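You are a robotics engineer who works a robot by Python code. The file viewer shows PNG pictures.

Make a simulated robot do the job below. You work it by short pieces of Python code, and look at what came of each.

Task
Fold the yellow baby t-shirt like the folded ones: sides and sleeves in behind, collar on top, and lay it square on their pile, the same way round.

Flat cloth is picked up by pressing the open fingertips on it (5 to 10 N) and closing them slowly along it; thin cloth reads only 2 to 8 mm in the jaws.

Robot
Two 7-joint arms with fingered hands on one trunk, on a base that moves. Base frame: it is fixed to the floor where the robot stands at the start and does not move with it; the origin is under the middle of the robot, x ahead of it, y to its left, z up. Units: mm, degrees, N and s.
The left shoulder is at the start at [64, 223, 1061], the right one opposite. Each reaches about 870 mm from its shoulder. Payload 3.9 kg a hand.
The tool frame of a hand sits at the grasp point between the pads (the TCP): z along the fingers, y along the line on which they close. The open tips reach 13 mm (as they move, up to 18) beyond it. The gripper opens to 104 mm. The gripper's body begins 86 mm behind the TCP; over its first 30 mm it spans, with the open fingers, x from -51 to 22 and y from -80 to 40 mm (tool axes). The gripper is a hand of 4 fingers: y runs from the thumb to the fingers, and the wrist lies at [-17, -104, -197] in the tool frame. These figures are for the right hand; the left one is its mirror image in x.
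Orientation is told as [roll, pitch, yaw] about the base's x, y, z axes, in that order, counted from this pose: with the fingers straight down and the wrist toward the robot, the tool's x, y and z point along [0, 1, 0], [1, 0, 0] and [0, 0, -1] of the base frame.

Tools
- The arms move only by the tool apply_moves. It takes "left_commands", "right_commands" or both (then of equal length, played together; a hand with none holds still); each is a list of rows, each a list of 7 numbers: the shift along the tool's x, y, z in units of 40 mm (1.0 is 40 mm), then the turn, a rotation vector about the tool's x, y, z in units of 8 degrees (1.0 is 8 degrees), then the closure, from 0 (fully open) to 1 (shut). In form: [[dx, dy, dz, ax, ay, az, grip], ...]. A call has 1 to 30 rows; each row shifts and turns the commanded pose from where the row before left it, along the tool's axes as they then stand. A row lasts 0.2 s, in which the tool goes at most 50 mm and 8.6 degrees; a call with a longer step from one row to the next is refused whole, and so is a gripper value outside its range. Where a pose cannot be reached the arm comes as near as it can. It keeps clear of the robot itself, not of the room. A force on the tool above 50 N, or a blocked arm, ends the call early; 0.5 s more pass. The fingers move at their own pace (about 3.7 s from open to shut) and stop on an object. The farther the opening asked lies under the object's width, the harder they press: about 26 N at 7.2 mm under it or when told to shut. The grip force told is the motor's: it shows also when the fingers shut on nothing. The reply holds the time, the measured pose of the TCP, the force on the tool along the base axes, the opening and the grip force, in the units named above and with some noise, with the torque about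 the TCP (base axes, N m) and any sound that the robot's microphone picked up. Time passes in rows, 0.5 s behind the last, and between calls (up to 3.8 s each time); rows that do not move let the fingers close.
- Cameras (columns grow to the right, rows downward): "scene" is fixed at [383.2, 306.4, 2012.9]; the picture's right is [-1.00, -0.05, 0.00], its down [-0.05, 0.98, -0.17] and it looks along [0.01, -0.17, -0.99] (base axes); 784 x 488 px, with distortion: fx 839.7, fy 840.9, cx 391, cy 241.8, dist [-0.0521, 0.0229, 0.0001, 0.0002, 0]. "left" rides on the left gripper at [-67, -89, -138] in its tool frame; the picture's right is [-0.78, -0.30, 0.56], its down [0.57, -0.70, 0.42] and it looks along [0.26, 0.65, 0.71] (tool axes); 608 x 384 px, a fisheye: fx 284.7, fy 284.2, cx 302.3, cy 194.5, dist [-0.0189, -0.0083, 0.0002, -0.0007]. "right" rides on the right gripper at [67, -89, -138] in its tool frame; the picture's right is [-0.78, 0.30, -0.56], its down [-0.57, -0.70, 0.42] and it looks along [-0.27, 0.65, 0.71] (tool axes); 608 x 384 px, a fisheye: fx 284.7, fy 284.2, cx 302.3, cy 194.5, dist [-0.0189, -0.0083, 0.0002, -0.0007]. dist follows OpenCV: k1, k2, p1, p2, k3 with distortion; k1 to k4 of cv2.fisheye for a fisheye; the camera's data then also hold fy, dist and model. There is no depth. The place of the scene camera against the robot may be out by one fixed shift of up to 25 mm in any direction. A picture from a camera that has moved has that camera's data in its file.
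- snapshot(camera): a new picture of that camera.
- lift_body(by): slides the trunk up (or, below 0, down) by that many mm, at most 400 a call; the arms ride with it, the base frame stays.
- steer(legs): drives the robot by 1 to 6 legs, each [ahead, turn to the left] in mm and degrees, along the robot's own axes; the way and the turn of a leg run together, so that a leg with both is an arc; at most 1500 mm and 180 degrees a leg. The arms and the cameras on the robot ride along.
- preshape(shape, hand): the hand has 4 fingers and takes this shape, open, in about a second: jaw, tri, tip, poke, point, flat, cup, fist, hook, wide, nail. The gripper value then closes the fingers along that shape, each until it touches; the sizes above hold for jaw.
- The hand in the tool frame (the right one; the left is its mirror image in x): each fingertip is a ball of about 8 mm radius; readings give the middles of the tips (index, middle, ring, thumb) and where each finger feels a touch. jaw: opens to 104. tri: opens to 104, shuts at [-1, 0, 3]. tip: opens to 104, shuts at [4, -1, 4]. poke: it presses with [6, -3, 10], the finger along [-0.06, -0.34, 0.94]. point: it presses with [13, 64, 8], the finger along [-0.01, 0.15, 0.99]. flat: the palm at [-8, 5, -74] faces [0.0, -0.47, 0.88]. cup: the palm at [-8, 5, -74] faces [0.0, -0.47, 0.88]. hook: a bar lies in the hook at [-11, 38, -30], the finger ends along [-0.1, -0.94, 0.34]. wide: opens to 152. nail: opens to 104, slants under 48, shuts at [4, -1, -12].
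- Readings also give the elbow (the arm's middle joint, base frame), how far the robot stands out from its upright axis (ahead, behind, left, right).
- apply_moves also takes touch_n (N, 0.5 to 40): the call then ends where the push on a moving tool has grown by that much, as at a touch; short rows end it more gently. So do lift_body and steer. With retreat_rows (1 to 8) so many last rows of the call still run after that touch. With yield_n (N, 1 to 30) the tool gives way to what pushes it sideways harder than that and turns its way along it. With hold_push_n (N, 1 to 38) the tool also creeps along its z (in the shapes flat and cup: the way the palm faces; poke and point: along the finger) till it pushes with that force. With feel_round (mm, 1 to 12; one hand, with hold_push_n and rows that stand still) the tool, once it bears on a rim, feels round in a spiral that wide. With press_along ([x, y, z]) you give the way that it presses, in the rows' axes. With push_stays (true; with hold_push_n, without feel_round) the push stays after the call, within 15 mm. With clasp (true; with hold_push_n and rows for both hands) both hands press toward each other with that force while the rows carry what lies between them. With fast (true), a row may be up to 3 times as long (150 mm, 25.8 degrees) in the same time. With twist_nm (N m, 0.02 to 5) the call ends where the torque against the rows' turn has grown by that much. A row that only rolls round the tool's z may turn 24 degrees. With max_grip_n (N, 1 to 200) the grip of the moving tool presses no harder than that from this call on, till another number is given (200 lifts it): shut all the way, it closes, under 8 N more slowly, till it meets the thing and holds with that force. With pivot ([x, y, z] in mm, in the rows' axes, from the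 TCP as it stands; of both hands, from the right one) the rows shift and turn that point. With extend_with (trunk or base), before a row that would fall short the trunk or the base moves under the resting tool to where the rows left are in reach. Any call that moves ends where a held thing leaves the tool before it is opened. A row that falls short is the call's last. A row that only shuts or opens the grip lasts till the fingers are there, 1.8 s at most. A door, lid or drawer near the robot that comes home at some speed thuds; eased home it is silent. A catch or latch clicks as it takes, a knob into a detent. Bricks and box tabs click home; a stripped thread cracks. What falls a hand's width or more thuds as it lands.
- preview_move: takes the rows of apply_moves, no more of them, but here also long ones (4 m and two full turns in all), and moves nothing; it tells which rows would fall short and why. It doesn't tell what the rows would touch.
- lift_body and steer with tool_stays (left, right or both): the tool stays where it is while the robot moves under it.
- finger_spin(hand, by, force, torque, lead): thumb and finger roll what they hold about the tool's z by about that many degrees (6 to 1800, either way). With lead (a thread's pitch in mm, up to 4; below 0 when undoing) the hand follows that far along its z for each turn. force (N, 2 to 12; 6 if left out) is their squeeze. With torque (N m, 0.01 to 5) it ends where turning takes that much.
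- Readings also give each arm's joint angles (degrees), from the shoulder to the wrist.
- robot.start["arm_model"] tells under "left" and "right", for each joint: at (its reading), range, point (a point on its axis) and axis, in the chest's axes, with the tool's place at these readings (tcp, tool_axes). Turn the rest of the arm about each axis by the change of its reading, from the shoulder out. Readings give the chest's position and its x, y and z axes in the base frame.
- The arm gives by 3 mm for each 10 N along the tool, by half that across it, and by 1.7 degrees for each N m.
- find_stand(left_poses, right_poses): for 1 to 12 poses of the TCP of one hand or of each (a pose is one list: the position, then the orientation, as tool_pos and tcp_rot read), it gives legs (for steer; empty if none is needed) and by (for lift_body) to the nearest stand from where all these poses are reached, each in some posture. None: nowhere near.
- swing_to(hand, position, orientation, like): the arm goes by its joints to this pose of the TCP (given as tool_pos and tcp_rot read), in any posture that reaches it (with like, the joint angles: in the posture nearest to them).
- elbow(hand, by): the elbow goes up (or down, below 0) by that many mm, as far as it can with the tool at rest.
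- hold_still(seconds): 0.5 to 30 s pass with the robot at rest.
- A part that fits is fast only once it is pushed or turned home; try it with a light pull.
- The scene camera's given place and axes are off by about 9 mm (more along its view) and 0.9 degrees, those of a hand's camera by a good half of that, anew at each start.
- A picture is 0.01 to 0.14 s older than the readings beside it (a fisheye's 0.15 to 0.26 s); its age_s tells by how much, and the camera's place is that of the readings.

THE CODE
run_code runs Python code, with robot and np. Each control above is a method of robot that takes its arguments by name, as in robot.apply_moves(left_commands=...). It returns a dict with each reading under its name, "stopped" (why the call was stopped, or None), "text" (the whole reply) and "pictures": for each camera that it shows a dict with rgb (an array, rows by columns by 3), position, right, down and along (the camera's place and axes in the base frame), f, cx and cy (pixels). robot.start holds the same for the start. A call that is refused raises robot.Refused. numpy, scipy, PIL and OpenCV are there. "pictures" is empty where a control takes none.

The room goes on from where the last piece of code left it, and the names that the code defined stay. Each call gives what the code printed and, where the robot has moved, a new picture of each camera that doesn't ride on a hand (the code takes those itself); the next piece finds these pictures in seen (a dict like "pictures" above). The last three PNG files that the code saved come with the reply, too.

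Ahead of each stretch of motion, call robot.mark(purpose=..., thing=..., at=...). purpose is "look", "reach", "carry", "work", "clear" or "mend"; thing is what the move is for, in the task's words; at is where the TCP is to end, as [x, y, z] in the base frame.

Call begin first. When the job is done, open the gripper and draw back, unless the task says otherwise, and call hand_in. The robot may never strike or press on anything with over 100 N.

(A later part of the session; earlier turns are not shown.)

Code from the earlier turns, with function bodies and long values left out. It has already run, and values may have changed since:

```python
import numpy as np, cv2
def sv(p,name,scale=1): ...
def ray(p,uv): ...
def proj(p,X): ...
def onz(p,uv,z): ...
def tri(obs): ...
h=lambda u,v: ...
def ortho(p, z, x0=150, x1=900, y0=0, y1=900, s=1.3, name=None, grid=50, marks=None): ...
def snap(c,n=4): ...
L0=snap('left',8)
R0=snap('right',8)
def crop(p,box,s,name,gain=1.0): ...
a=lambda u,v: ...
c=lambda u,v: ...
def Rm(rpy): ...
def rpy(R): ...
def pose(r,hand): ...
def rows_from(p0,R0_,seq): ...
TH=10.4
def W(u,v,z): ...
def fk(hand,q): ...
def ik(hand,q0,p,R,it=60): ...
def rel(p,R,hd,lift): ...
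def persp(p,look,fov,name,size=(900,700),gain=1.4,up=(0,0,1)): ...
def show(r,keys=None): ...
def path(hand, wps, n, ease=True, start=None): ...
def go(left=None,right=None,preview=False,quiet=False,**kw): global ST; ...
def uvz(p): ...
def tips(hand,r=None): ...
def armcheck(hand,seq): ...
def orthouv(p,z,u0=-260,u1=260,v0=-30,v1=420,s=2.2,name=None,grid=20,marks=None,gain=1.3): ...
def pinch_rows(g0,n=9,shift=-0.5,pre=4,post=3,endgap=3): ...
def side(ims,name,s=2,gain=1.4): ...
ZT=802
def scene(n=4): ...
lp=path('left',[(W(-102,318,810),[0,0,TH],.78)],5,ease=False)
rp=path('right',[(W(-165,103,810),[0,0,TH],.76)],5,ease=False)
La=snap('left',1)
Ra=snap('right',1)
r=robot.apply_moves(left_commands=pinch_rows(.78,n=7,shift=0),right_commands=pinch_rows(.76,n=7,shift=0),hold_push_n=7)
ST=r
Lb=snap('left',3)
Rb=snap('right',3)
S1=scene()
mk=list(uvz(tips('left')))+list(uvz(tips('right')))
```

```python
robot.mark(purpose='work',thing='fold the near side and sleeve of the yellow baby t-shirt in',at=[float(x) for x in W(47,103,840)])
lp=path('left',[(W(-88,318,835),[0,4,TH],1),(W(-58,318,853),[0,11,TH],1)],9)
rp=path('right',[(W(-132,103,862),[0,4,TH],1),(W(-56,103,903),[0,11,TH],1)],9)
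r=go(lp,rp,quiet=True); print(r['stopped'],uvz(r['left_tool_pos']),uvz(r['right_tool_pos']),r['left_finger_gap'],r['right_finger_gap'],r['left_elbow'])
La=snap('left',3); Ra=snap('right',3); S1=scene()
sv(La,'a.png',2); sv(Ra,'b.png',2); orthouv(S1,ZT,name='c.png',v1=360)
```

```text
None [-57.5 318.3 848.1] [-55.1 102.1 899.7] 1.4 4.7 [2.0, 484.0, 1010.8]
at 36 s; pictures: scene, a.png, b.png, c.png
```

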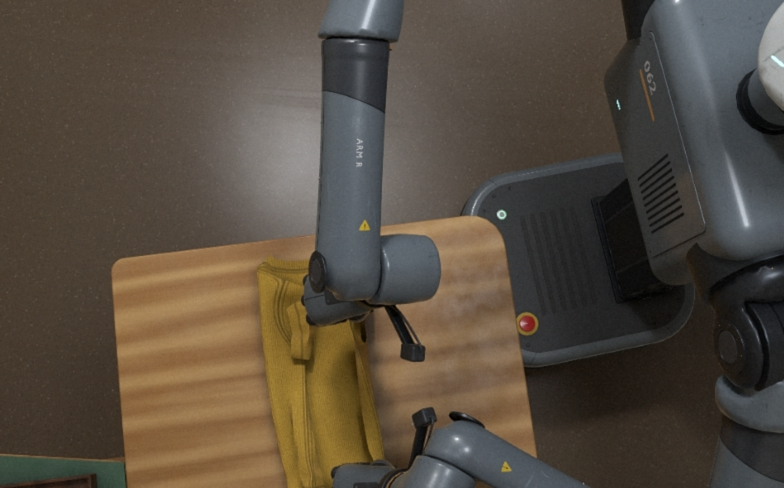

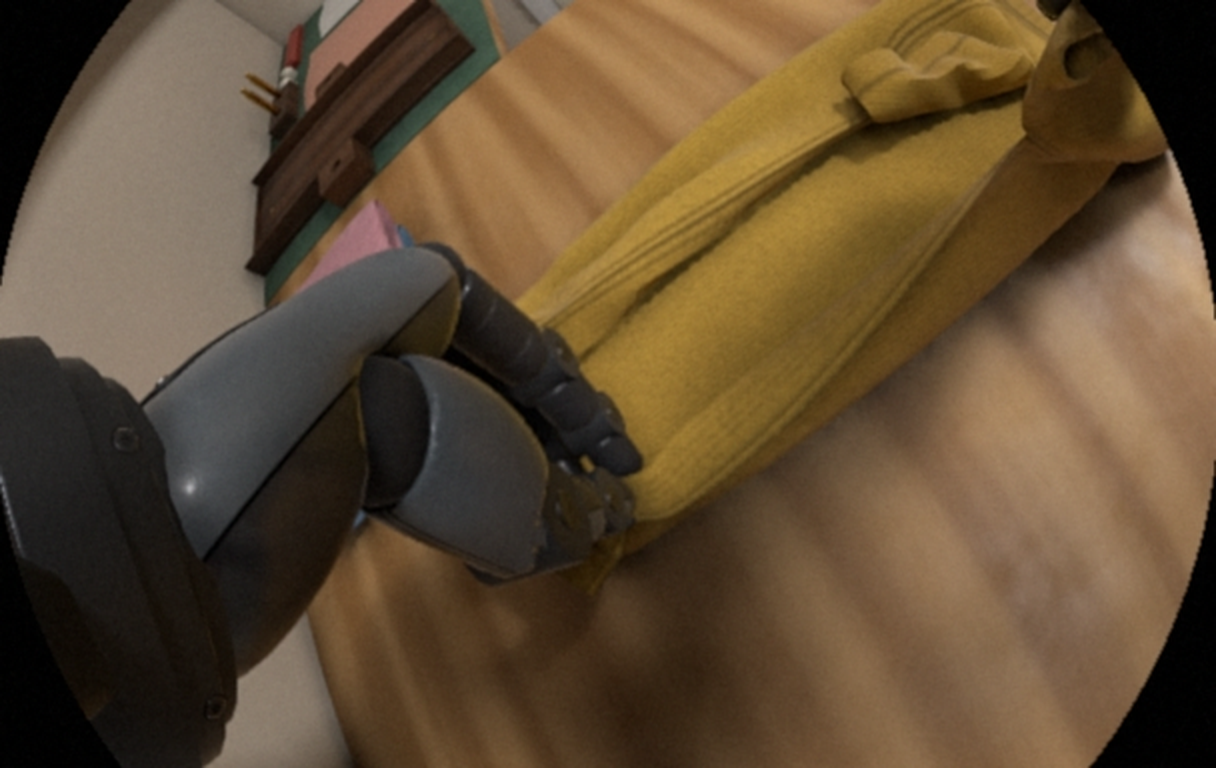

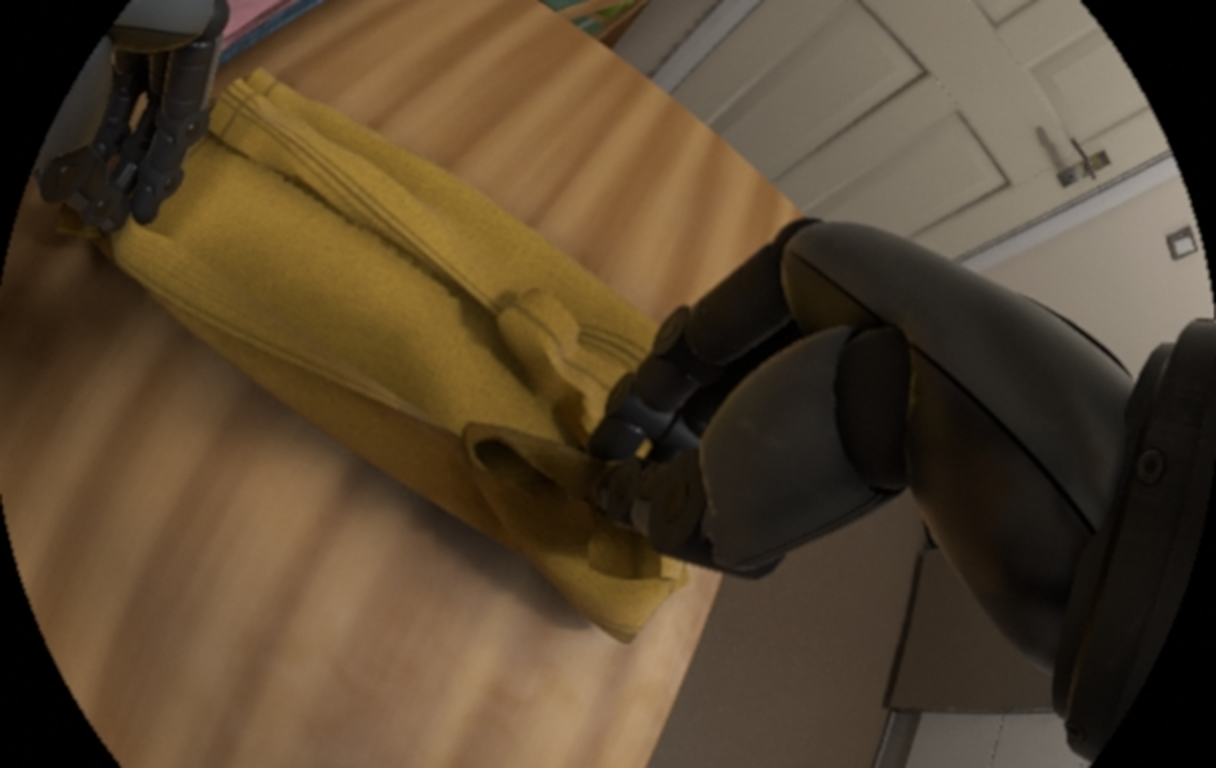

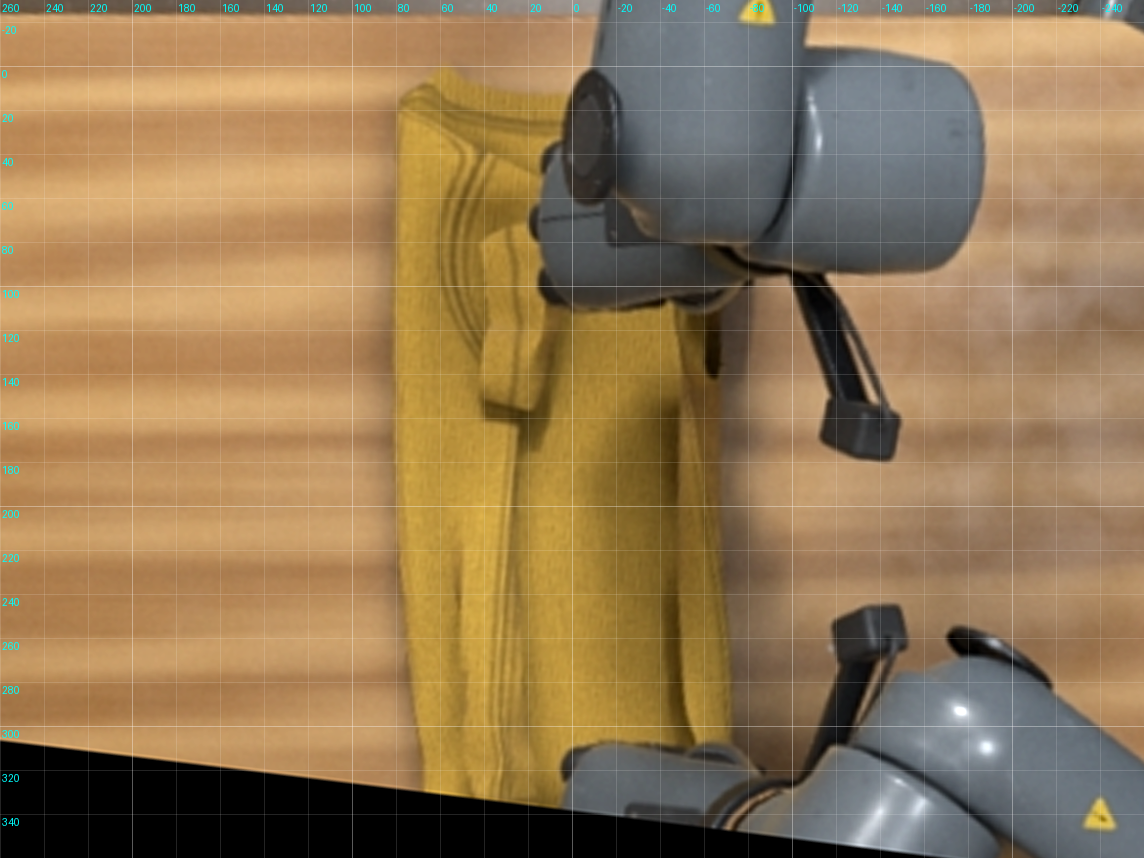

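```python
lp=path('left',[(W(-38,318,843),[0,16,TH],1),(W(-22,318,829),[0,22,TH],1)],8)
rp=path('right',[(W(0,103,878),[0,16,TH],1),(W(42,103,843),[0,22,TH],1)],8)
go(lp,rp,preview=True); armcheck('left',lp[3::4])
r=go(lp,rp,quiet=True); print(r['stopped'],uvz(r['left_tool_pos']),uvz(r['right_tool_pos']),r['left_finger_gap'],r['right_finger_gap'],uvz(r['left_elbow']))
La=snap('left',3); Ra=snap('right',3); S1=scene()
sv(La,'a.png',2); sv(Ra,'b.png',2); orthouv(S1,ZT,name='c.png',v1=360)
```

```text
every row is in reach
left_commands max step 6.533295773945788 1.6053960495680926
right_commands max step 17.215174609076605 1.851884622612598
0 tcp [430.8 422.4 841.7] elbow [  41.2  483.7 1010.7] wrist [ 385.3  431.1 1060. ] err 0.0 [ 15.4  58.1 -21.6 115.3  49.6 -81.9  33.4]
1 tcp [444.  424.8 829. ] elbow [  71.2  478.9 1010. ] wrist [ 418.1  437.2 1050.4] err 0.0 [ 21.8  55.5 -25.8 107.8  52.2 -85.1  31.4]
None [-22.1 318.  829.2] [ 42.  103.3 843.6] 1.4 4.7 [-380.2  437.7 1008.1]
at 39 s; pictures: scene, a.png, b.png, c.png
```

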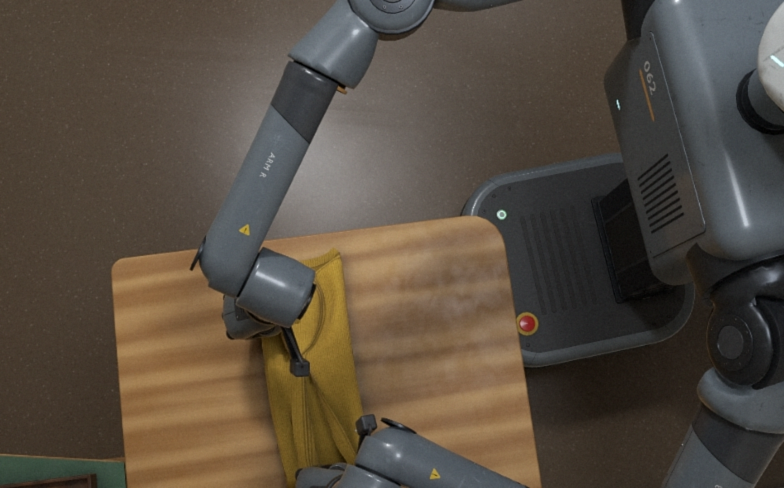

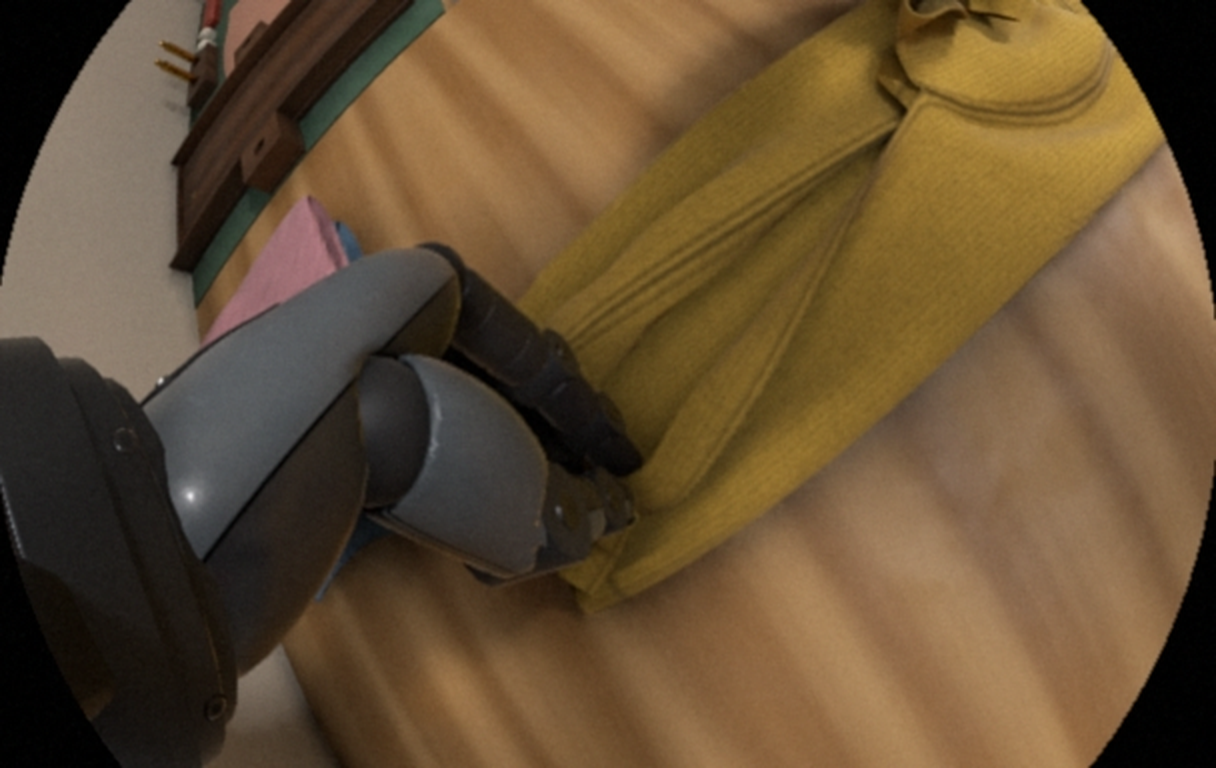

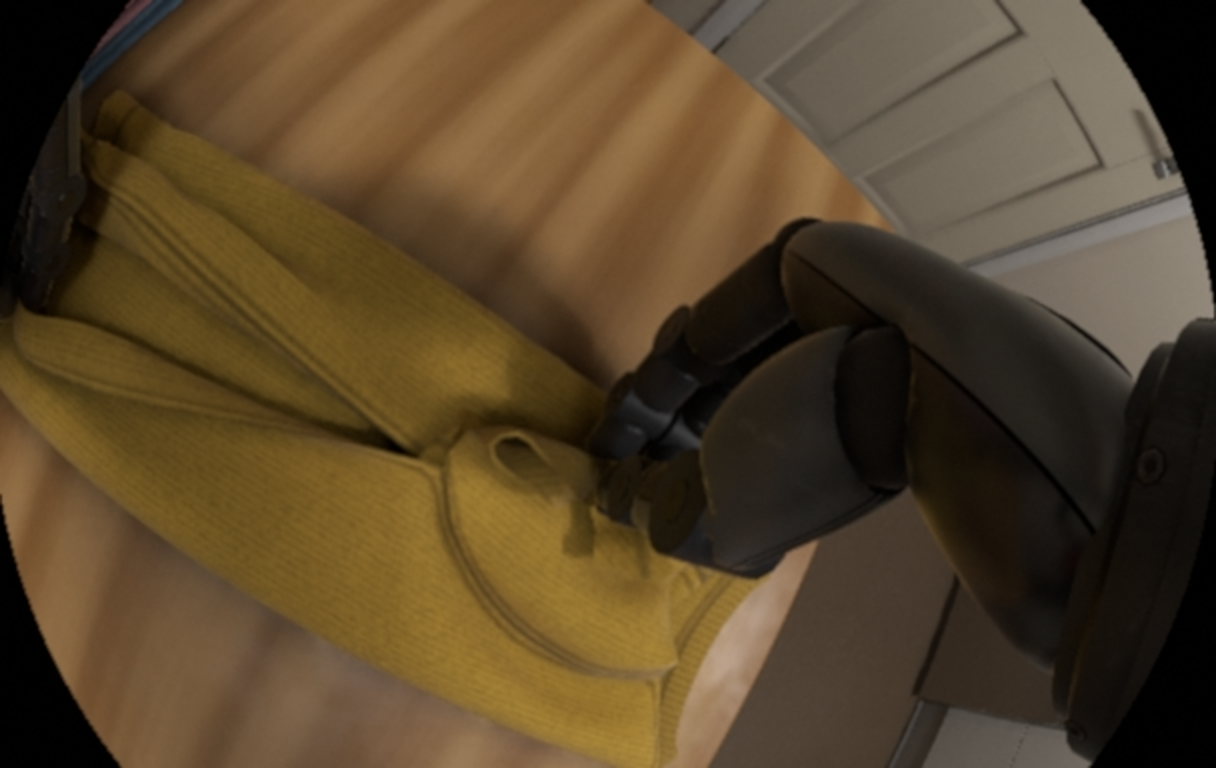

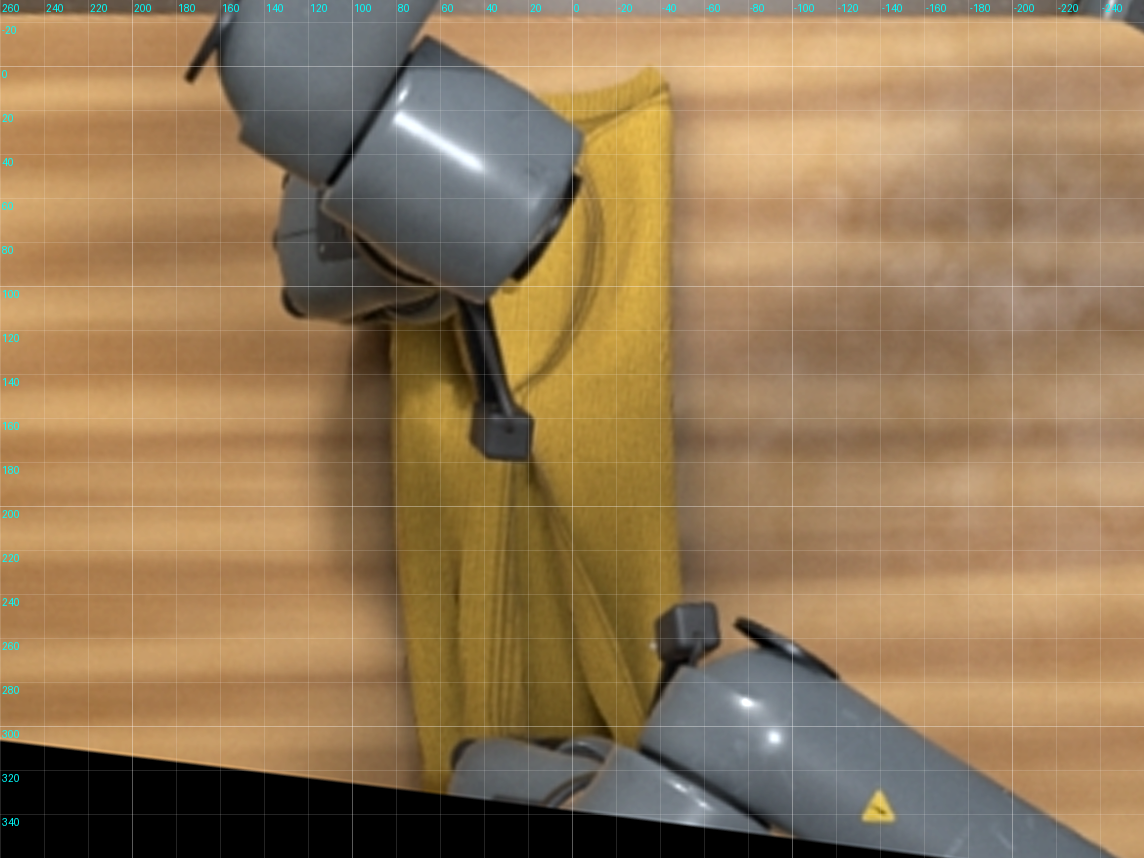

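```python
orthouv(La,ZT+3,u0=-130,u1=130,v0=20,v1=400,s=2.4,name='a.png')
robot.mark(purpose='mend',thing='near fold of the yellow baby t-shirt, a little too far in',at=[float(x) for x in W(-40,103,886)])
rp=path('right',[(W(5,103,875),[0,20,TH],1),(W(-42,103,886),[0,18,TH],1)],7)
r=go(None,rp,quiet=True); print(r['stopped'],uvz(r['left_tool_pos']),uvz(r['right_tool_pos']),r['left_finger_gap'],r['right_finger_gap'])
Lb=snap('left',3); Rb=snap('right',3); S1=scene()
orthouv(Lb,ZT+3,u0=-130,u1=130,v0=20,v1=400,s=2.4,name='b.png'); orthouv(S1,ZT,name='c.png',v1=360)
```

```text
None [-22.4 318.3 829.1] [-42.2 102.6 886.4] 1.4 4.7
at 41 s; pictures: scene, a.png, b.png, c.png
```

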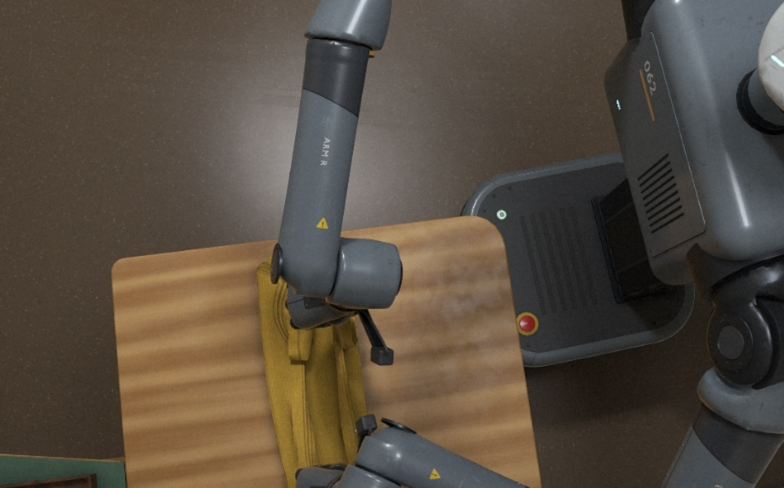

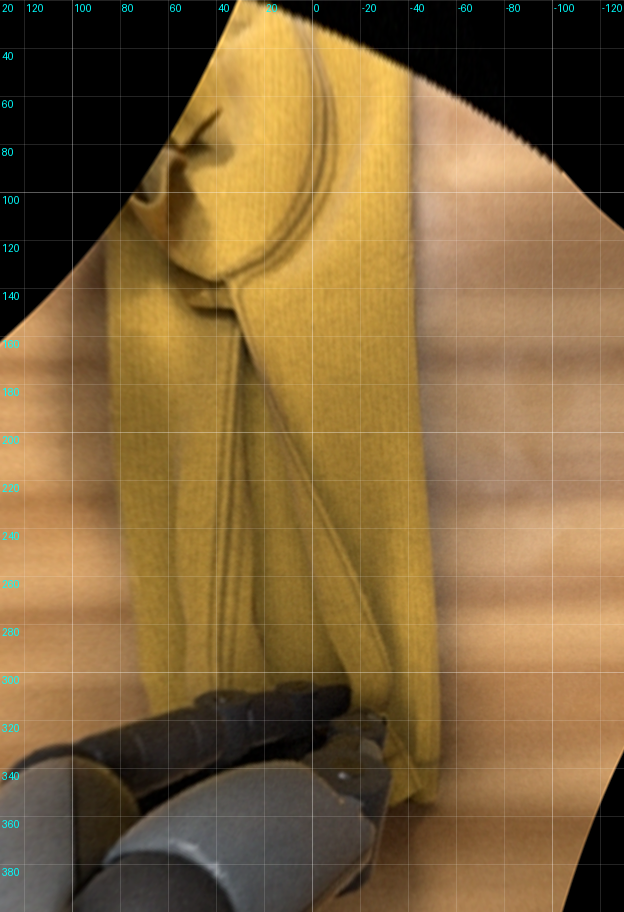

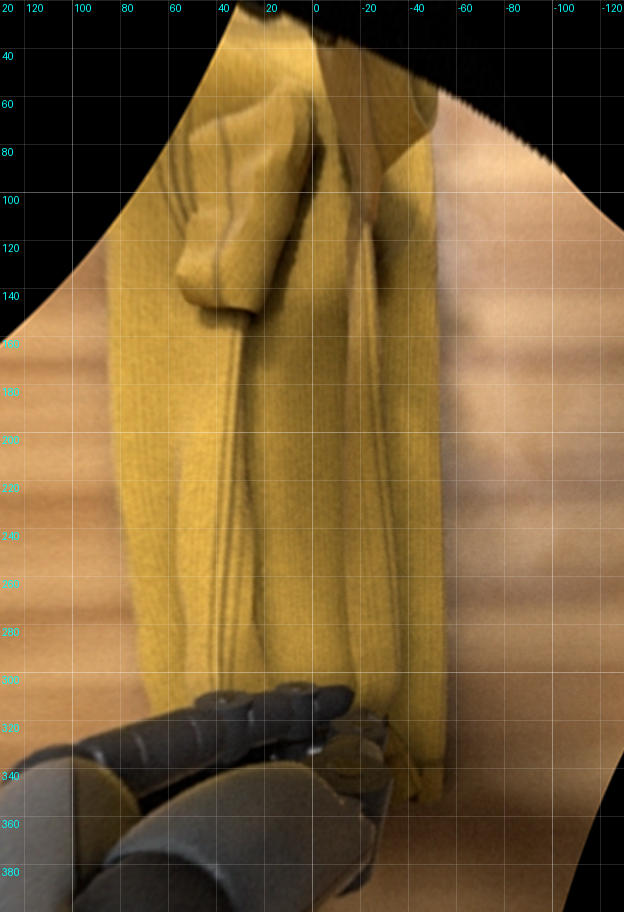

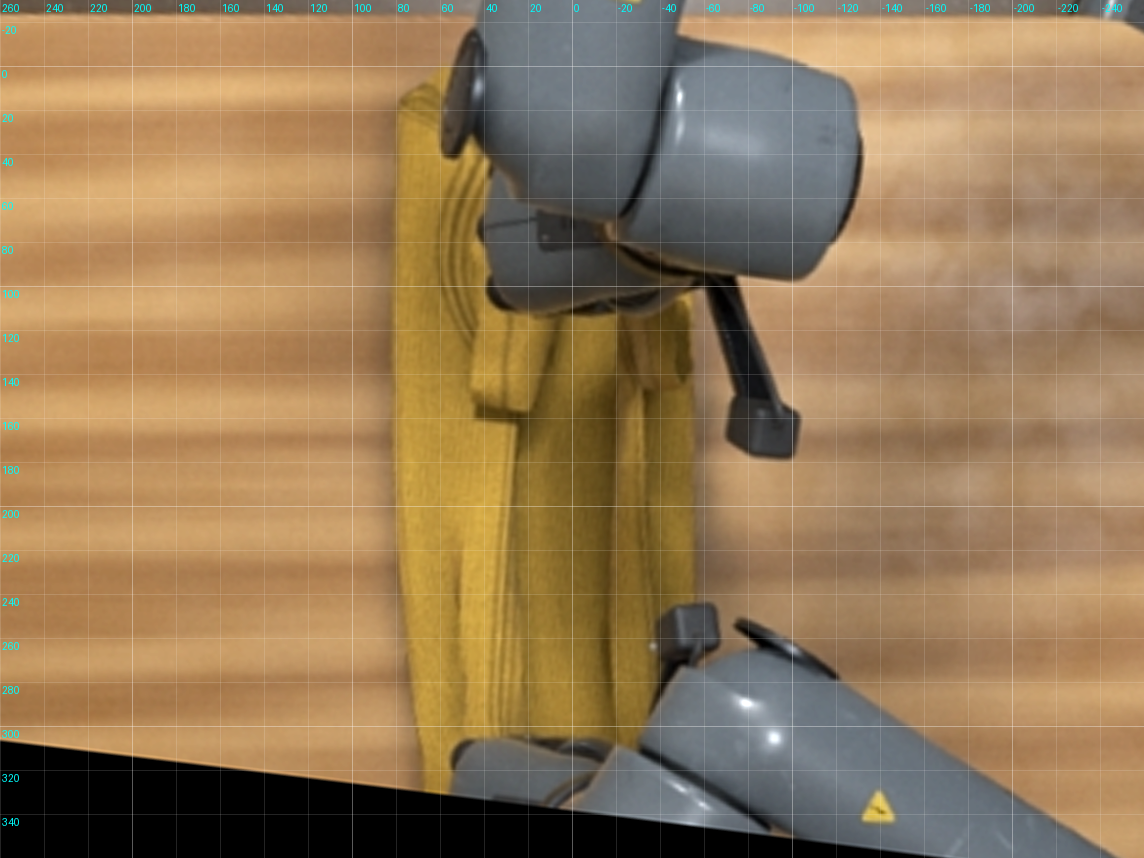

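```python
robot.mark(purpose='work',thing='fold the near side and sleeve of the yellow baby t-shirt in',at=[float(x) for x in W(20,103,835)])
lp=path('left',[(W(-22,318,821),[0,22,TH],1)],7)
rp=path('right',[(W(-14,103,861),[0,21,TH],1),(W(20,103,835),[0,24,TH],1)],7)
r=go(lp,rp,quiet=True); print(r['stopped'],uvz(r['left_tool_pos']),uvz(r['right_tool_pos']),r['left_finger_gap'],r['right_finger_gap'],r['left_ft_force'],r['right_ft_force'])
La=snap('left',3); Ra=snap('right',3); S1=scene()
sv(La,'a.png',2); sv(Ra,'b.png',2); orthouv(S1,ZT,name='c.png',v1=360)
```

```text
None [-22.  319.  821.7] [ 19.8 103.5 834.6] 1.4 4.7 [0.4, 0.0, 0.7] [-0.3, 0.3, 0.2]
at 43 s; pictures: scene, a.png, b.png, c.png
```

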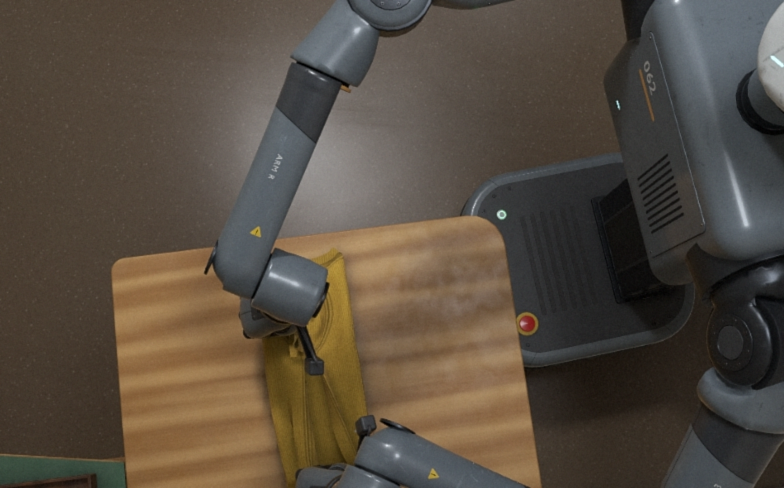

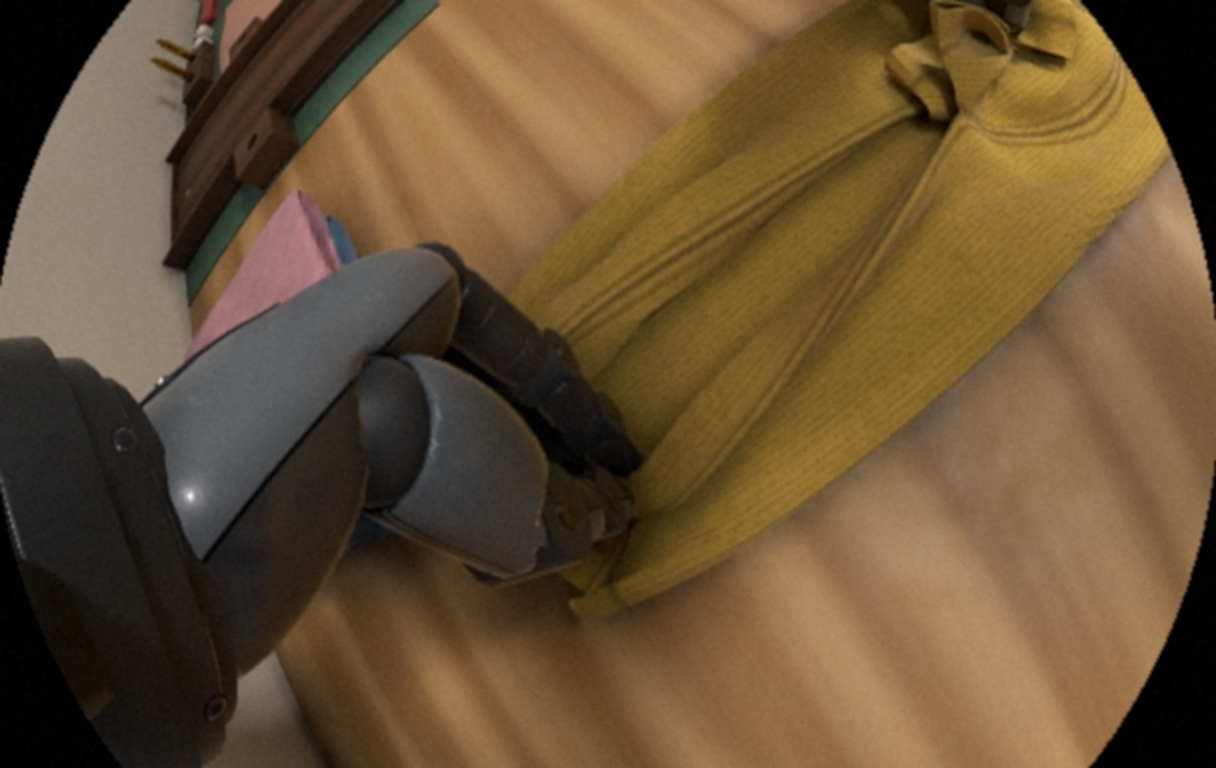

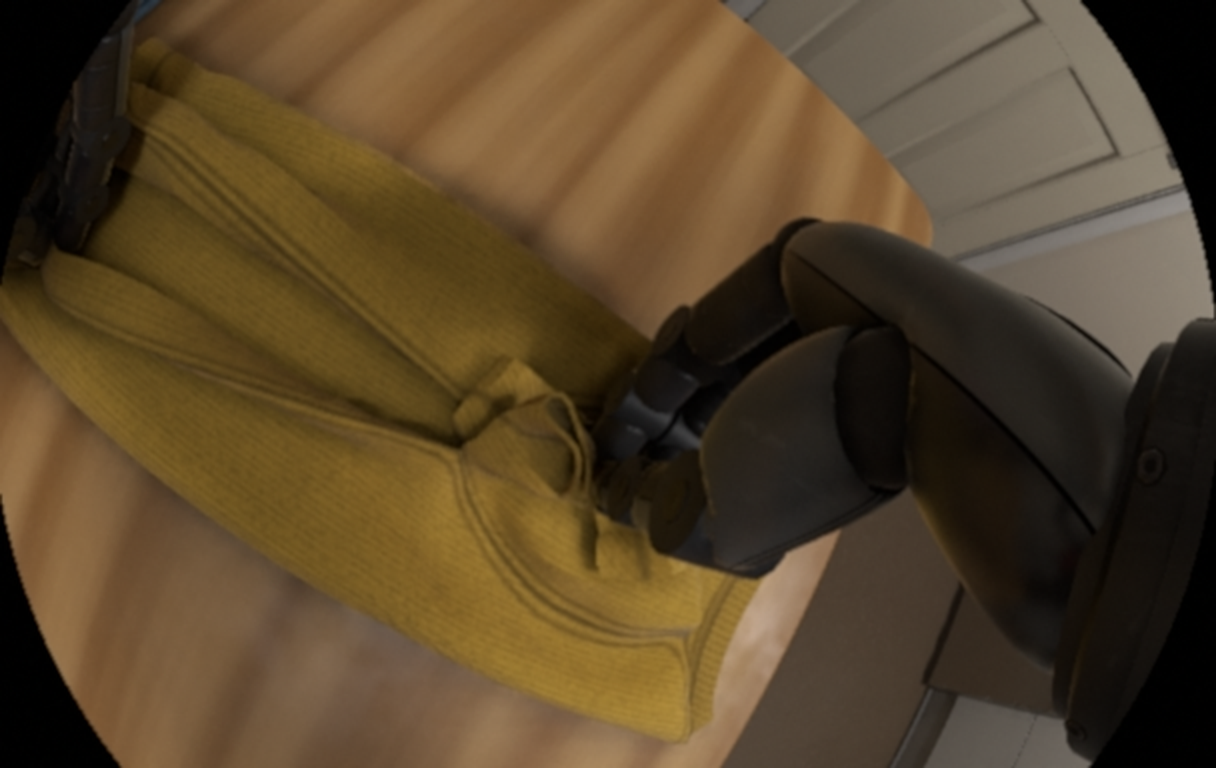

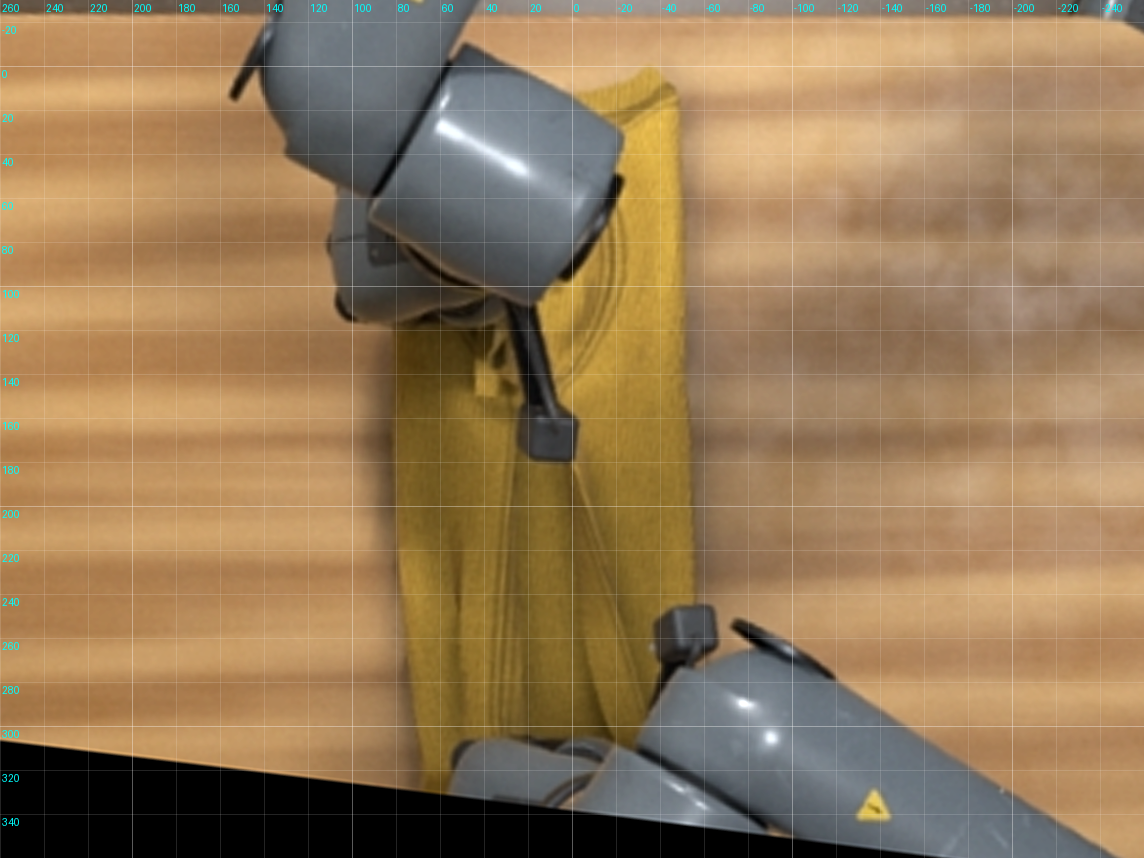

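```python
robot.mark(purpose='clear',thing='near flap of the yellow baby t-shirt',at=[float(x) for x in W(0,20,930)])
lp=[];rp=[]
for g in (0.94,0.88,0.82,0.76,0.76):
    lp.append((W(-22+(1-g)*25,318,822+(1-g)*30),Rm([0,22,TH]),g)); rp.append((W(20+(1-g)*25,103,835+(1-g)*25),Rm([0,24,TH]),g))
GR={'left':.76,'right':.76}
lp+=path('left',[(W(-10,318,860),[0,18,TH],.76),(W(-8,322,885),[0,6,TH-30],.76)],10,start=lp[-1][:2])
rp+=path('right',[(W(32,100,880),[0,20,TH],.72),(W(0,10,945),[0,6,TH],.66),(W(-50,-90,985),[0,0,TH+12],.6)],10,start=rp[-1][:2])
go(lp,rp,preview=True); armcheck('left',lp[5::3]); armcheck('right',rp[5::3])
# shelf front edge, from the picture taken at the end of the far fold
Rt=Rm([0.4,-31.8,10.2]); pt=np.array([514.6,437.3,827.3])
R_L0=Rm([0.3,-0.1,0.4]); 
cam=dict(L0); cam['position']=pt+Rt@R_L0.T@(L0['position']-np.array([361.8,489.8,983.5]))
for k in ('right','down','along'): cam[k]=Rt@R_L0.T@L0[k]
print(uvz(onz(cam,[h(325,0),h(400,45),h(485,97),h(218,53),h(125,178),h(28,196)],1216)))
```

```text
every row is in reach
left_commands max step 15.585511394323088 4.778409771574329
right_commands max step 39.77935279380329 4.114759542024436
0 tcp [452.8 426.3 843.9] elbow [  75.8  478.4 1011. ] wrist [ 421.   437.6 1064.5] err 0.0 [ 22.8  55.  -24.5 107.8  51.9 -85.8  31.2]
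1 tcp [456.4 428.2 871.3] elbow [  62.7  485.8 1019.2] wrist [ 405.4  444.8 1088. ] err 0.0 [ 20.8  57.8 -20.4 111.7  54.9 -82.   24.1]
2 tcp [456.9 430.1 882.7] elbow [  47.5  490.9 1024.8] wrist [ 391.6  461.7 1093.8] err 0.0 [ 17.8  59.9 -16.3 113.2  61.3 -76.    9.5]
3 tcp [457.  431.3 885. ] elbow [  38.2  492.5 1026.3] wrist [ 384.1  475.  1091.4] err 0.1 [ 15.8  60.8 -13.7 113.2  66.5 -72.3  -1.9]
0 tcp [533.9 221.6 859.9] elbow [ 423.7 -115.1 1176. ] wrist [ 515.   201.  1081.4] err 0.0 [  89.7   23.2  -90.4   61.3  -93.5   68.1 -117.6]
1 tcp [530.4 178.6 920.3] elbow [ 427.2 -173.4 1233.1] wrist [ 474.2  151.2 1134.7] err 0.1 [  97.    37.5  -91.6   83.5 -100.1   67.9 -105.8]
2 tcp [510.8  83.7 964. ] elbow [ 399.6 -281.2 1275. ] wrist [ 426.6   42.7 1166.7] err 0.0 [ 101.2   60.7  -92.8  111.  -107.6   65.  -102.3]
3 tcp [490.1  18.5 985. ] elbow [ 350.7 -360.4 1283.1] wrist [ 399.8  -36.9 1181.6] err 0.0 [ 101.9   79.3  -93.3  125.6 -108.6   59.2 -111.3]
[[ 372.8  341.4 1216. ]
 [ 583.6  351.5 1216. ]
 [1079.4  368.1 1216. ]
 [ 290.5  421.  1216. ]
 [ 270.1  561.8 1216. ]
 [ 148.3  559.7 1216. ]]
at 43 s; pictures: scene
```

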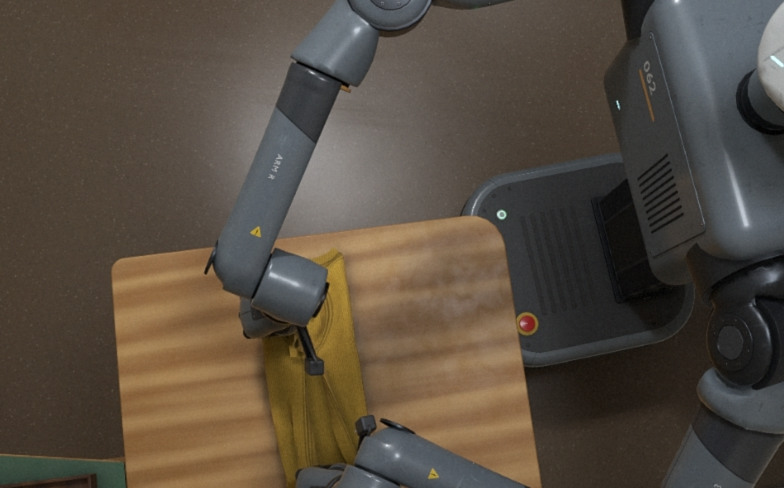

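```python
for dh in (0,-8,-14.6):
  for pit in (-10,0,10,20):
    seq=[(W(5,335,850),[0,0,TH-90]),(W(8,20,845),[0,20,TH-90]),(W(12,165,825),[0,0,TH-90]),(W(20,448,1030),[0,-35,12]),(W(168,448,875),[0,pit,12])]
    seq=[(*rel(p,Rm(o),dh,0),.76) for p,o in seq]
    rs=[(*rel(W(110,-90,960),Rm([0,0,TH+55]),0,0),.76)]*5
    r=robot.preview_move(left_commands=rows_from(*pose(ST,'left'),seq),right_commands=rows_from(*pose(ST,'right'),rs))
    print(dh,pit,r['text'].split('\n')[0][:200])
seq=[(W(5,335,850),[0,0,TH-90]),(W(5,335,815),[0,0,TH-90]),(W(8,180,900),[0,10,TH-90]),(W(8,20,845),[0,20,TH-90]),(W(12,165,825),[0,0,TH-90]),(W(20,300,1030),[0,-35,TH-45]),(W(20,448,1030),[0,-35,12]),(W(168,448,875),[0,0,12])]
armcheck('left',[(p,Rm(o),0) for p,o in seq])
armcheck('right',[(W(110,-90,960),Rm([0,0,TH+55]),0)])
```

```text
0 -10 right hand would fall short: row 1, 2, 3, 4, 5 (row 1: joint 7 at its end (1 is at the shoulder); short by 69.0 mm and 17.0 degrees; another posture of the arm reaches the last pose; with extend_with 
0 0 right hand would fall short: row 1, 2, 3, 4, 5 (row 1: joint 7 at its end (1 is at the shoulder); short by 69.0 mm and 17.0 degrees; another posture of the arm reaches the last pose; with extend_with 
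0 10 right hand would fall short: row 1, 2, 3, 4, 5 (row 1: joint 7 at its end (1 is at the shoulder); short by 69.0 mm and 17.0 degrees; another posture of the arm reaches the last pose; with extend_with 
0 20 left hand would fall short: row 5 (row 5: the arm is stretched; short by 9.0 mm and 2.0 degrees; no clear posture reaches the last pose from here; it does with the base 100.0 mm ahead and 0.0 to the l
-8 -10 right hand would fall short: row 1, 2, 3, 4, 5 (row 1: joint 7 at its end (1 is at the shoulder); short by 70.0 mm and 17.0 degrees; another posture of the arm reaches the last pose; with extend_with 
-8 0 right hand would fall short: row 1, 2, 3, 4, 5 (row 1: joint 7 at its end (1 is at the shoulder); short by 70.0 mm and 17.0 degrees; another posture of the arm reaches the last pose; with extend_with 
-8 10 right hand would fall short: row 1, 2, 3, 4, 5 (row 1: joint 7 at its end (1 is at the shoulder); short by 70.0 mm and 17.0 degrees; another posture of the arm reaches the last pose; with extend_with 
-8 20 right hand would fall short: row 1, 2, 3, 4, 5 (row 1: joint 7 at its end (1 is at the shoulder); short by 70.0 mm and 17.0 degrees; another posture of the arm reaches the last pose; with extend_with 
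-14.6 -10 right hand would fall short: row 1, 2, 3, 4, 5 (row 1: joint 7 at its end (1 is at the shoulder); short by 70.0 mm and 17.0 degrees; another posture of the arm reaches the last pose; with extend_with 
-14.6 0 right hand would fall short: row 1, 2, 3, 4, 5 (row 1: joint 7 at its end (1 is at the shoulder); short by 70.0 mm and 17.0 degrees; another posture of the arm reaches the last pose; with extend_with 
-14.6 10 right hand would fall short: row 1, 2, 3, 4, 5 (row 1: joint 7 at its end (1 is at the shoulder); short by 70.0 mm and 17.0 degrees; another posture of the arm reaches the last pose; with extend_with 
-14.6 20 right hand would fall short: row 1, 2, 3, 4, 5 (row 1: joint 7 at its end (1 is at the shoulder); short by 70.0 mm and 17.0 degrees; another posture of the arm reaches the last pose; with extend_with 
0 tcp [467.4 446.4 850. ] elbow [ 120.3  478.1 1034.8] wrist [ 465.   552.2 1046.5] err 0.0 [ 33.8  53.7 -20.2  81.5  96.1 -92.1 -75.2]
1 tcp [467.4 446.4 815. ] elbow [ 121.7  471.5 1023.9] wrist [ 465.   552.2 1011.5] err 0.0 [ 32.8  51.6 -21.9  78.5  94.2 -89.7 -78.5]
2 tcp [498.4 294.5 900. ] elbow [ 169.4  453.2 1035.6] wrist [ 502.5  365.1 1111.7] err 0.0 [ 42.7  46.7 -31.2 100.1  84.5 -90.7 -47.1]
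3 tcp [527.3 137.1 845. ] elbow [ 246.3  363.7 1023.5] wrist [ 538.2  170.6 1065.4] err 0.0 [ 53.7  26.6 -51.2  91.4  67.8 -86.7 -31.2]
4 tcp [505.  280.5 825. ] elbow [ 154.7  443.7 1007.3] wrist [ 502.6  386.2 1021.6] err 0.1 [ 37.   43.9 -32.9  93.   87.7 -80.  -57.4]
5 tcp [ 488.5  414.7 1030. ] elbow [   6.   487.2 1015.3] wrist [ 334.8  541.1 1131.1] err 0.0 [  7.4  58.2  11.  113.7 102.1 -54.6 -33.6]
6 tcp [ 461.8  560.3 1030. ] elbow [-52.6 466.6 996.6] wrist [ 264.3  535.5 1131.1] err 0.1 [ -7.4  55.1  14.6 121.8  41.  -42.4  20.5]
7 tcp [607.4 587.  875. ] elbow [ 172.3  459.4 1050.5] wrist [ 501.6  581.6 1071.6] err 0.2 [ 45.   48.5 -27.4  63.   54.1 -58.6   7. ]
0 tcp [647.4  47.3 960. ] elbow [ 401.9 -311.1 1127.1] wrist [ 625.   -53.4 1159.4] err 124.1 [  62.9   55.8  -53.1   75.5  -85.6   59.5 -170. ]
at 43 s; pictures: scene
```

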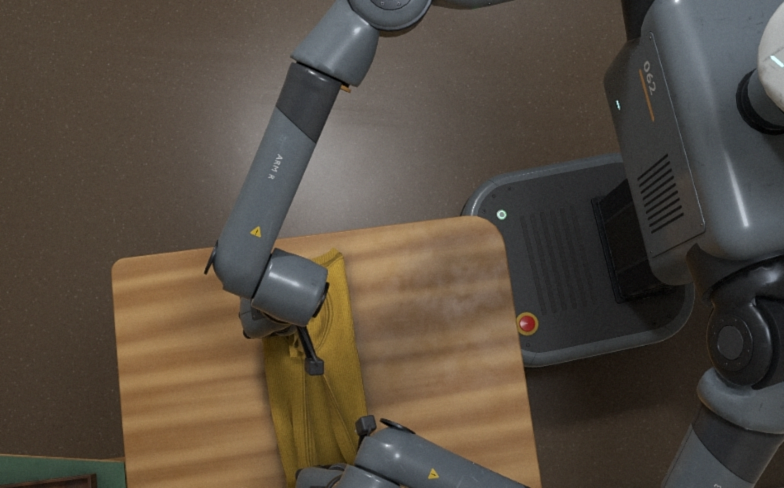

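```python
def camat(hand,p,R):
    c0,p0,R0_=(L0,np.array([361.8,489.8,983.5]),Rm([0.3,-0.1,0.4])) if hand=='left' else (R0,np.array([503.3,8.9,1043.3]),Rm([0.1,0.1,0.5]))
    c=dict(c0); c['position']=p+R@R0_.T@(c0['position']-p0)
    for k in ('right','down','along'): c[k]=R@R0_.T@c0[k]
    return c
for pos,o in [(W(90,-90,930),[25,0,TH+20]),(W(110,-80,900),[30,-10,TH+25]),(W(110,-70,900),[35,0,TH+10]),(W(60,-100,900),[30,0,TH+25])]:
    rp=path('right',[(W(32,100,880),[0,20,TH],.72),(pos,o,.72)],10)
    print(robot.preview_move(right_commands=rows_from(*pose(ST,'right'),rp))['text'].split('\n')[0][:150])
    c=camat('right',pos,Rm(o)); print(uvz(c['position']),proj(c,[W(10,448,850),W(178,448,850),W(20,448,1030),W(14,90,820),W(14,340,805)]).round().tolist())
    armcheck('right',rp[-1:])
```

```text
every row is in reach
[   6.  -117.6 1082.9] [[44.0, 102.0], [114.0, 64.0], [30.0, 16.0], [117.0, 234.0], [63.0, 143.0]]
0 tcp [627.8  43.7 930. ] elbow [ 378.9 -357.3 1168.4] wrist [ 587.3  -94.  1101.1] err 0.0 [  68.4   69.7  -77.2   87.9  -72.    33.8 -165.4]
right hand would fall short: row 9, 10 (row 9: joint 7 at its end (1 is at the shoulder); short by 4.0 mm and 1.0 degrees; another posture of the arm 
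[  11.6 -137.6 1034.9] [[59.0, 115.0], [131.0, 89.0], [52.0, 25.0], [107.0, 243.0], [71.0, 156.0]]
0 tcp [645.6  57.2 900. ] elbow [ 347.1 -334.8 1020.7] wrist [ 605.1 -110.9 1041.8] err 54.2 [  36.    49.1  -33.3   78.8  -87.4   44.2 -170. ]
every row is in reach
[  27.1 -108.8 1051.1] [[19.0, 169.0], [81.0, 115.0], [-15.0, 85.0], [114.0, 292.0], [45.0, 207.0]]
0 tcp [643.8  67.  900. ] elbow [ 383.4 -347.5 1137.3] wrist [ 589.9  -88.  1051.4] err 0.0 [  62.7   64.9  -75.9   84.   -72.5   24.9 -156.4]
every row is in reach
[ -15.6 -146.9 1052.6] [[79.0, 88.0], [148.0, 55.0], [65.0, 5.0], [144.0, 199.0], [96.0, 124.0]]
0 tcp [600.1  28.5 900. ] elbow [ 344.8 -372.5 1067.4] wrist [ 580.2 -124.  1062. ] err 17.0 [  39.2   61.4  -43.    87.6  -82.    46.4 -170. ]
at 43 s; pictures: scene
```

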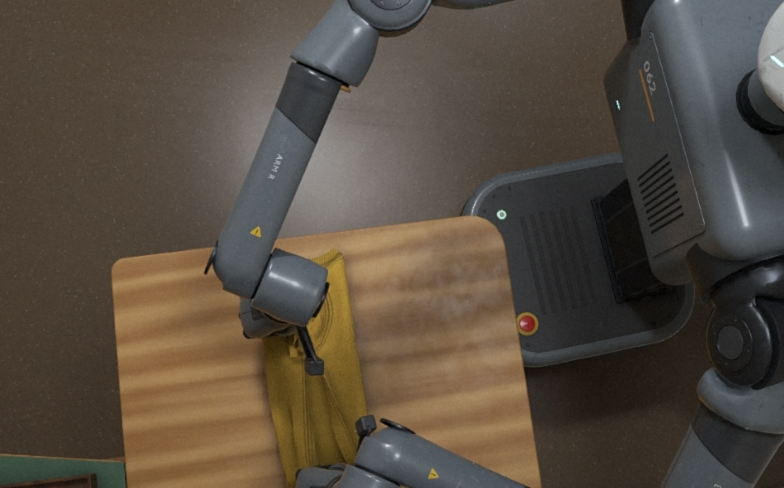

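```python
C=np.array(ST['chest position']); A=np.array(ST['chest axes']).T
res=[]
for u in (-40,30,100):
  for ro in (10,25,40):
    for pi in (-15,-30):
      for ya in (15,30,45):
        pos=W(u,-95,905); o=[ro,pi,TH+ya]
        c=camat('right',pos,Rm(o)); px=proj(c,[W(10,448,850),W(178,448,850),W(20,448,1030),W(14,20,820),W(14,340,805)])
        rad=np.hypot(px[:,0]-302,px[:,1]-194).max()
        if rad>265 or px[:,1].min()<15 or px[:,1].max()>370 or px[:,0].max()>285: continue
        rp=path('right',[(W(32,100,880),[0,20,TH],.72),(pos,o,.72)],12)
        t=robot.preview_move(right_commands=rows_from(*pose(ST,'right'),rp))['text'].split('\n')[0][:60]
        q=ST['right_joint angles']
        for p,R,g in rp: q,e,pts=ik('right',q,A.T@(p-C),A.T@R)
        print(u,o,round(rad),t,uvz(c['position']),uvz(C+A@pts[5]),q[6].round(),round(e))
```

```text
-40 [25, -30, 40.4] 217 every row is in reach [-173.9 -169.1  993.2] [-143.3 -268.2 1001. ] -95.0 0
-40 [25, -30, 55.4] 170 every row is in reach [-150.1 -201.2  993.2] [ -81.3 -294.3 1003.3] -170.0 184
-40 [40, -15, 25.4] 248 every row is in reach [-150.  -162.7 1025.5] [-136.3 -265.1 1013.1] -98.0 0
-40 [40, -15, 40.4] 208 right hand would fall short: row 11, 12 (row 11: joint 7 at  [-128.7 -188.9 1025.5] [ -86.4 -285.2 1013.6] -170.0 85
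-40 [40, -30, 25.4] 226 every row is in reach [-176.  -169.7  989.4] [-158.9 -271.   973.9] -92.0 0
-40 [40, -30, 40.4] 177 every row is in reach [-152.1 -202.3  989.4] [-109.3 -295.8  973.8] -117.0 0
30 [25, -30, 40.4] 242 every row is in reach [-103.9 -169.1  993.2] [ -73.3 -268.2 1000.9] -113.0 0
30 [25, -30, 55.4] 192 right hand would fall short: row 9, 10, 11, 12 (row 9: joint [ -80.1 -201.2  993.2] [  -9.4 -295.4 1002.8] -170.0 197
30 [40, -15, 40.4] 227 right hand would fall short: row 10, 11, 12 (row 10: joint 7 [ -58.7 -188.9 1025.5] [ -15.4 -285.8 1013.5] -170.0 99
30 [40, -15, 55.4] 190 right hand would fall short: row 9, 10, 11, 12 (row 9: joint [ -31.4 -208.6 1025.5] [  40.7 -292.6 1012.3] -170.0 148
30 [40, -30, 25.4] 252 every row is in reach [-106.  -169.7  989.4] [ -88.9 -271.   973.9] -87.0 0
30 [40, -30, 40.4] 200 every row is in reach [ -82.1 -202.3  989.4] [ -28.  -302.   973.8] -170.0 172
30 [40, -30, 55.4] 153 right hand would fall short: row 8, 9, 10, 11, 12 (row 8: jo [ -50.5 -227.7  989.4] [  32.7 -311.7  971.3] -170.0 206
100 [25, -30, 55.4] 216 right hand would fall short: row 9, 10, 11, 12 (row 9: joint [ -10.1 -201.2  993.2] [  64.4 -297.7 1001.4] -170.0 222
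100 [40, -15, 40.4] 247 right hand would fall short: row 10, 11, 12 (row 10: joint 7 [  11.3 -188.9 1025.5] [  56.6 -287.  1013.1] -170.0 123
100 [40, -15, 55.4] 207 right hand would fall short: row 8, 9, 10, 11, 12 (row 8: jo [  38.6 -208.6 1025.5] [ 114.7 -294.3 1010.3] -170.0 181
100 [40, -30, 40.4] 225 right hand would fall short: row 9, 10, 11, 12 (row 9: joint [ -12.1 -202.3  989.4] [  44.5 -303.8  972.5] -170.0 193
100 [40, -30, 55.4] 176 right hand would fall short: row 8, 9, 10, 11, 12 (row 8: jo [  19.5 -227.7  989.4] [ 107.7 -313.9  967.6] -170.0 239
at 43 s; pictures: scene
```

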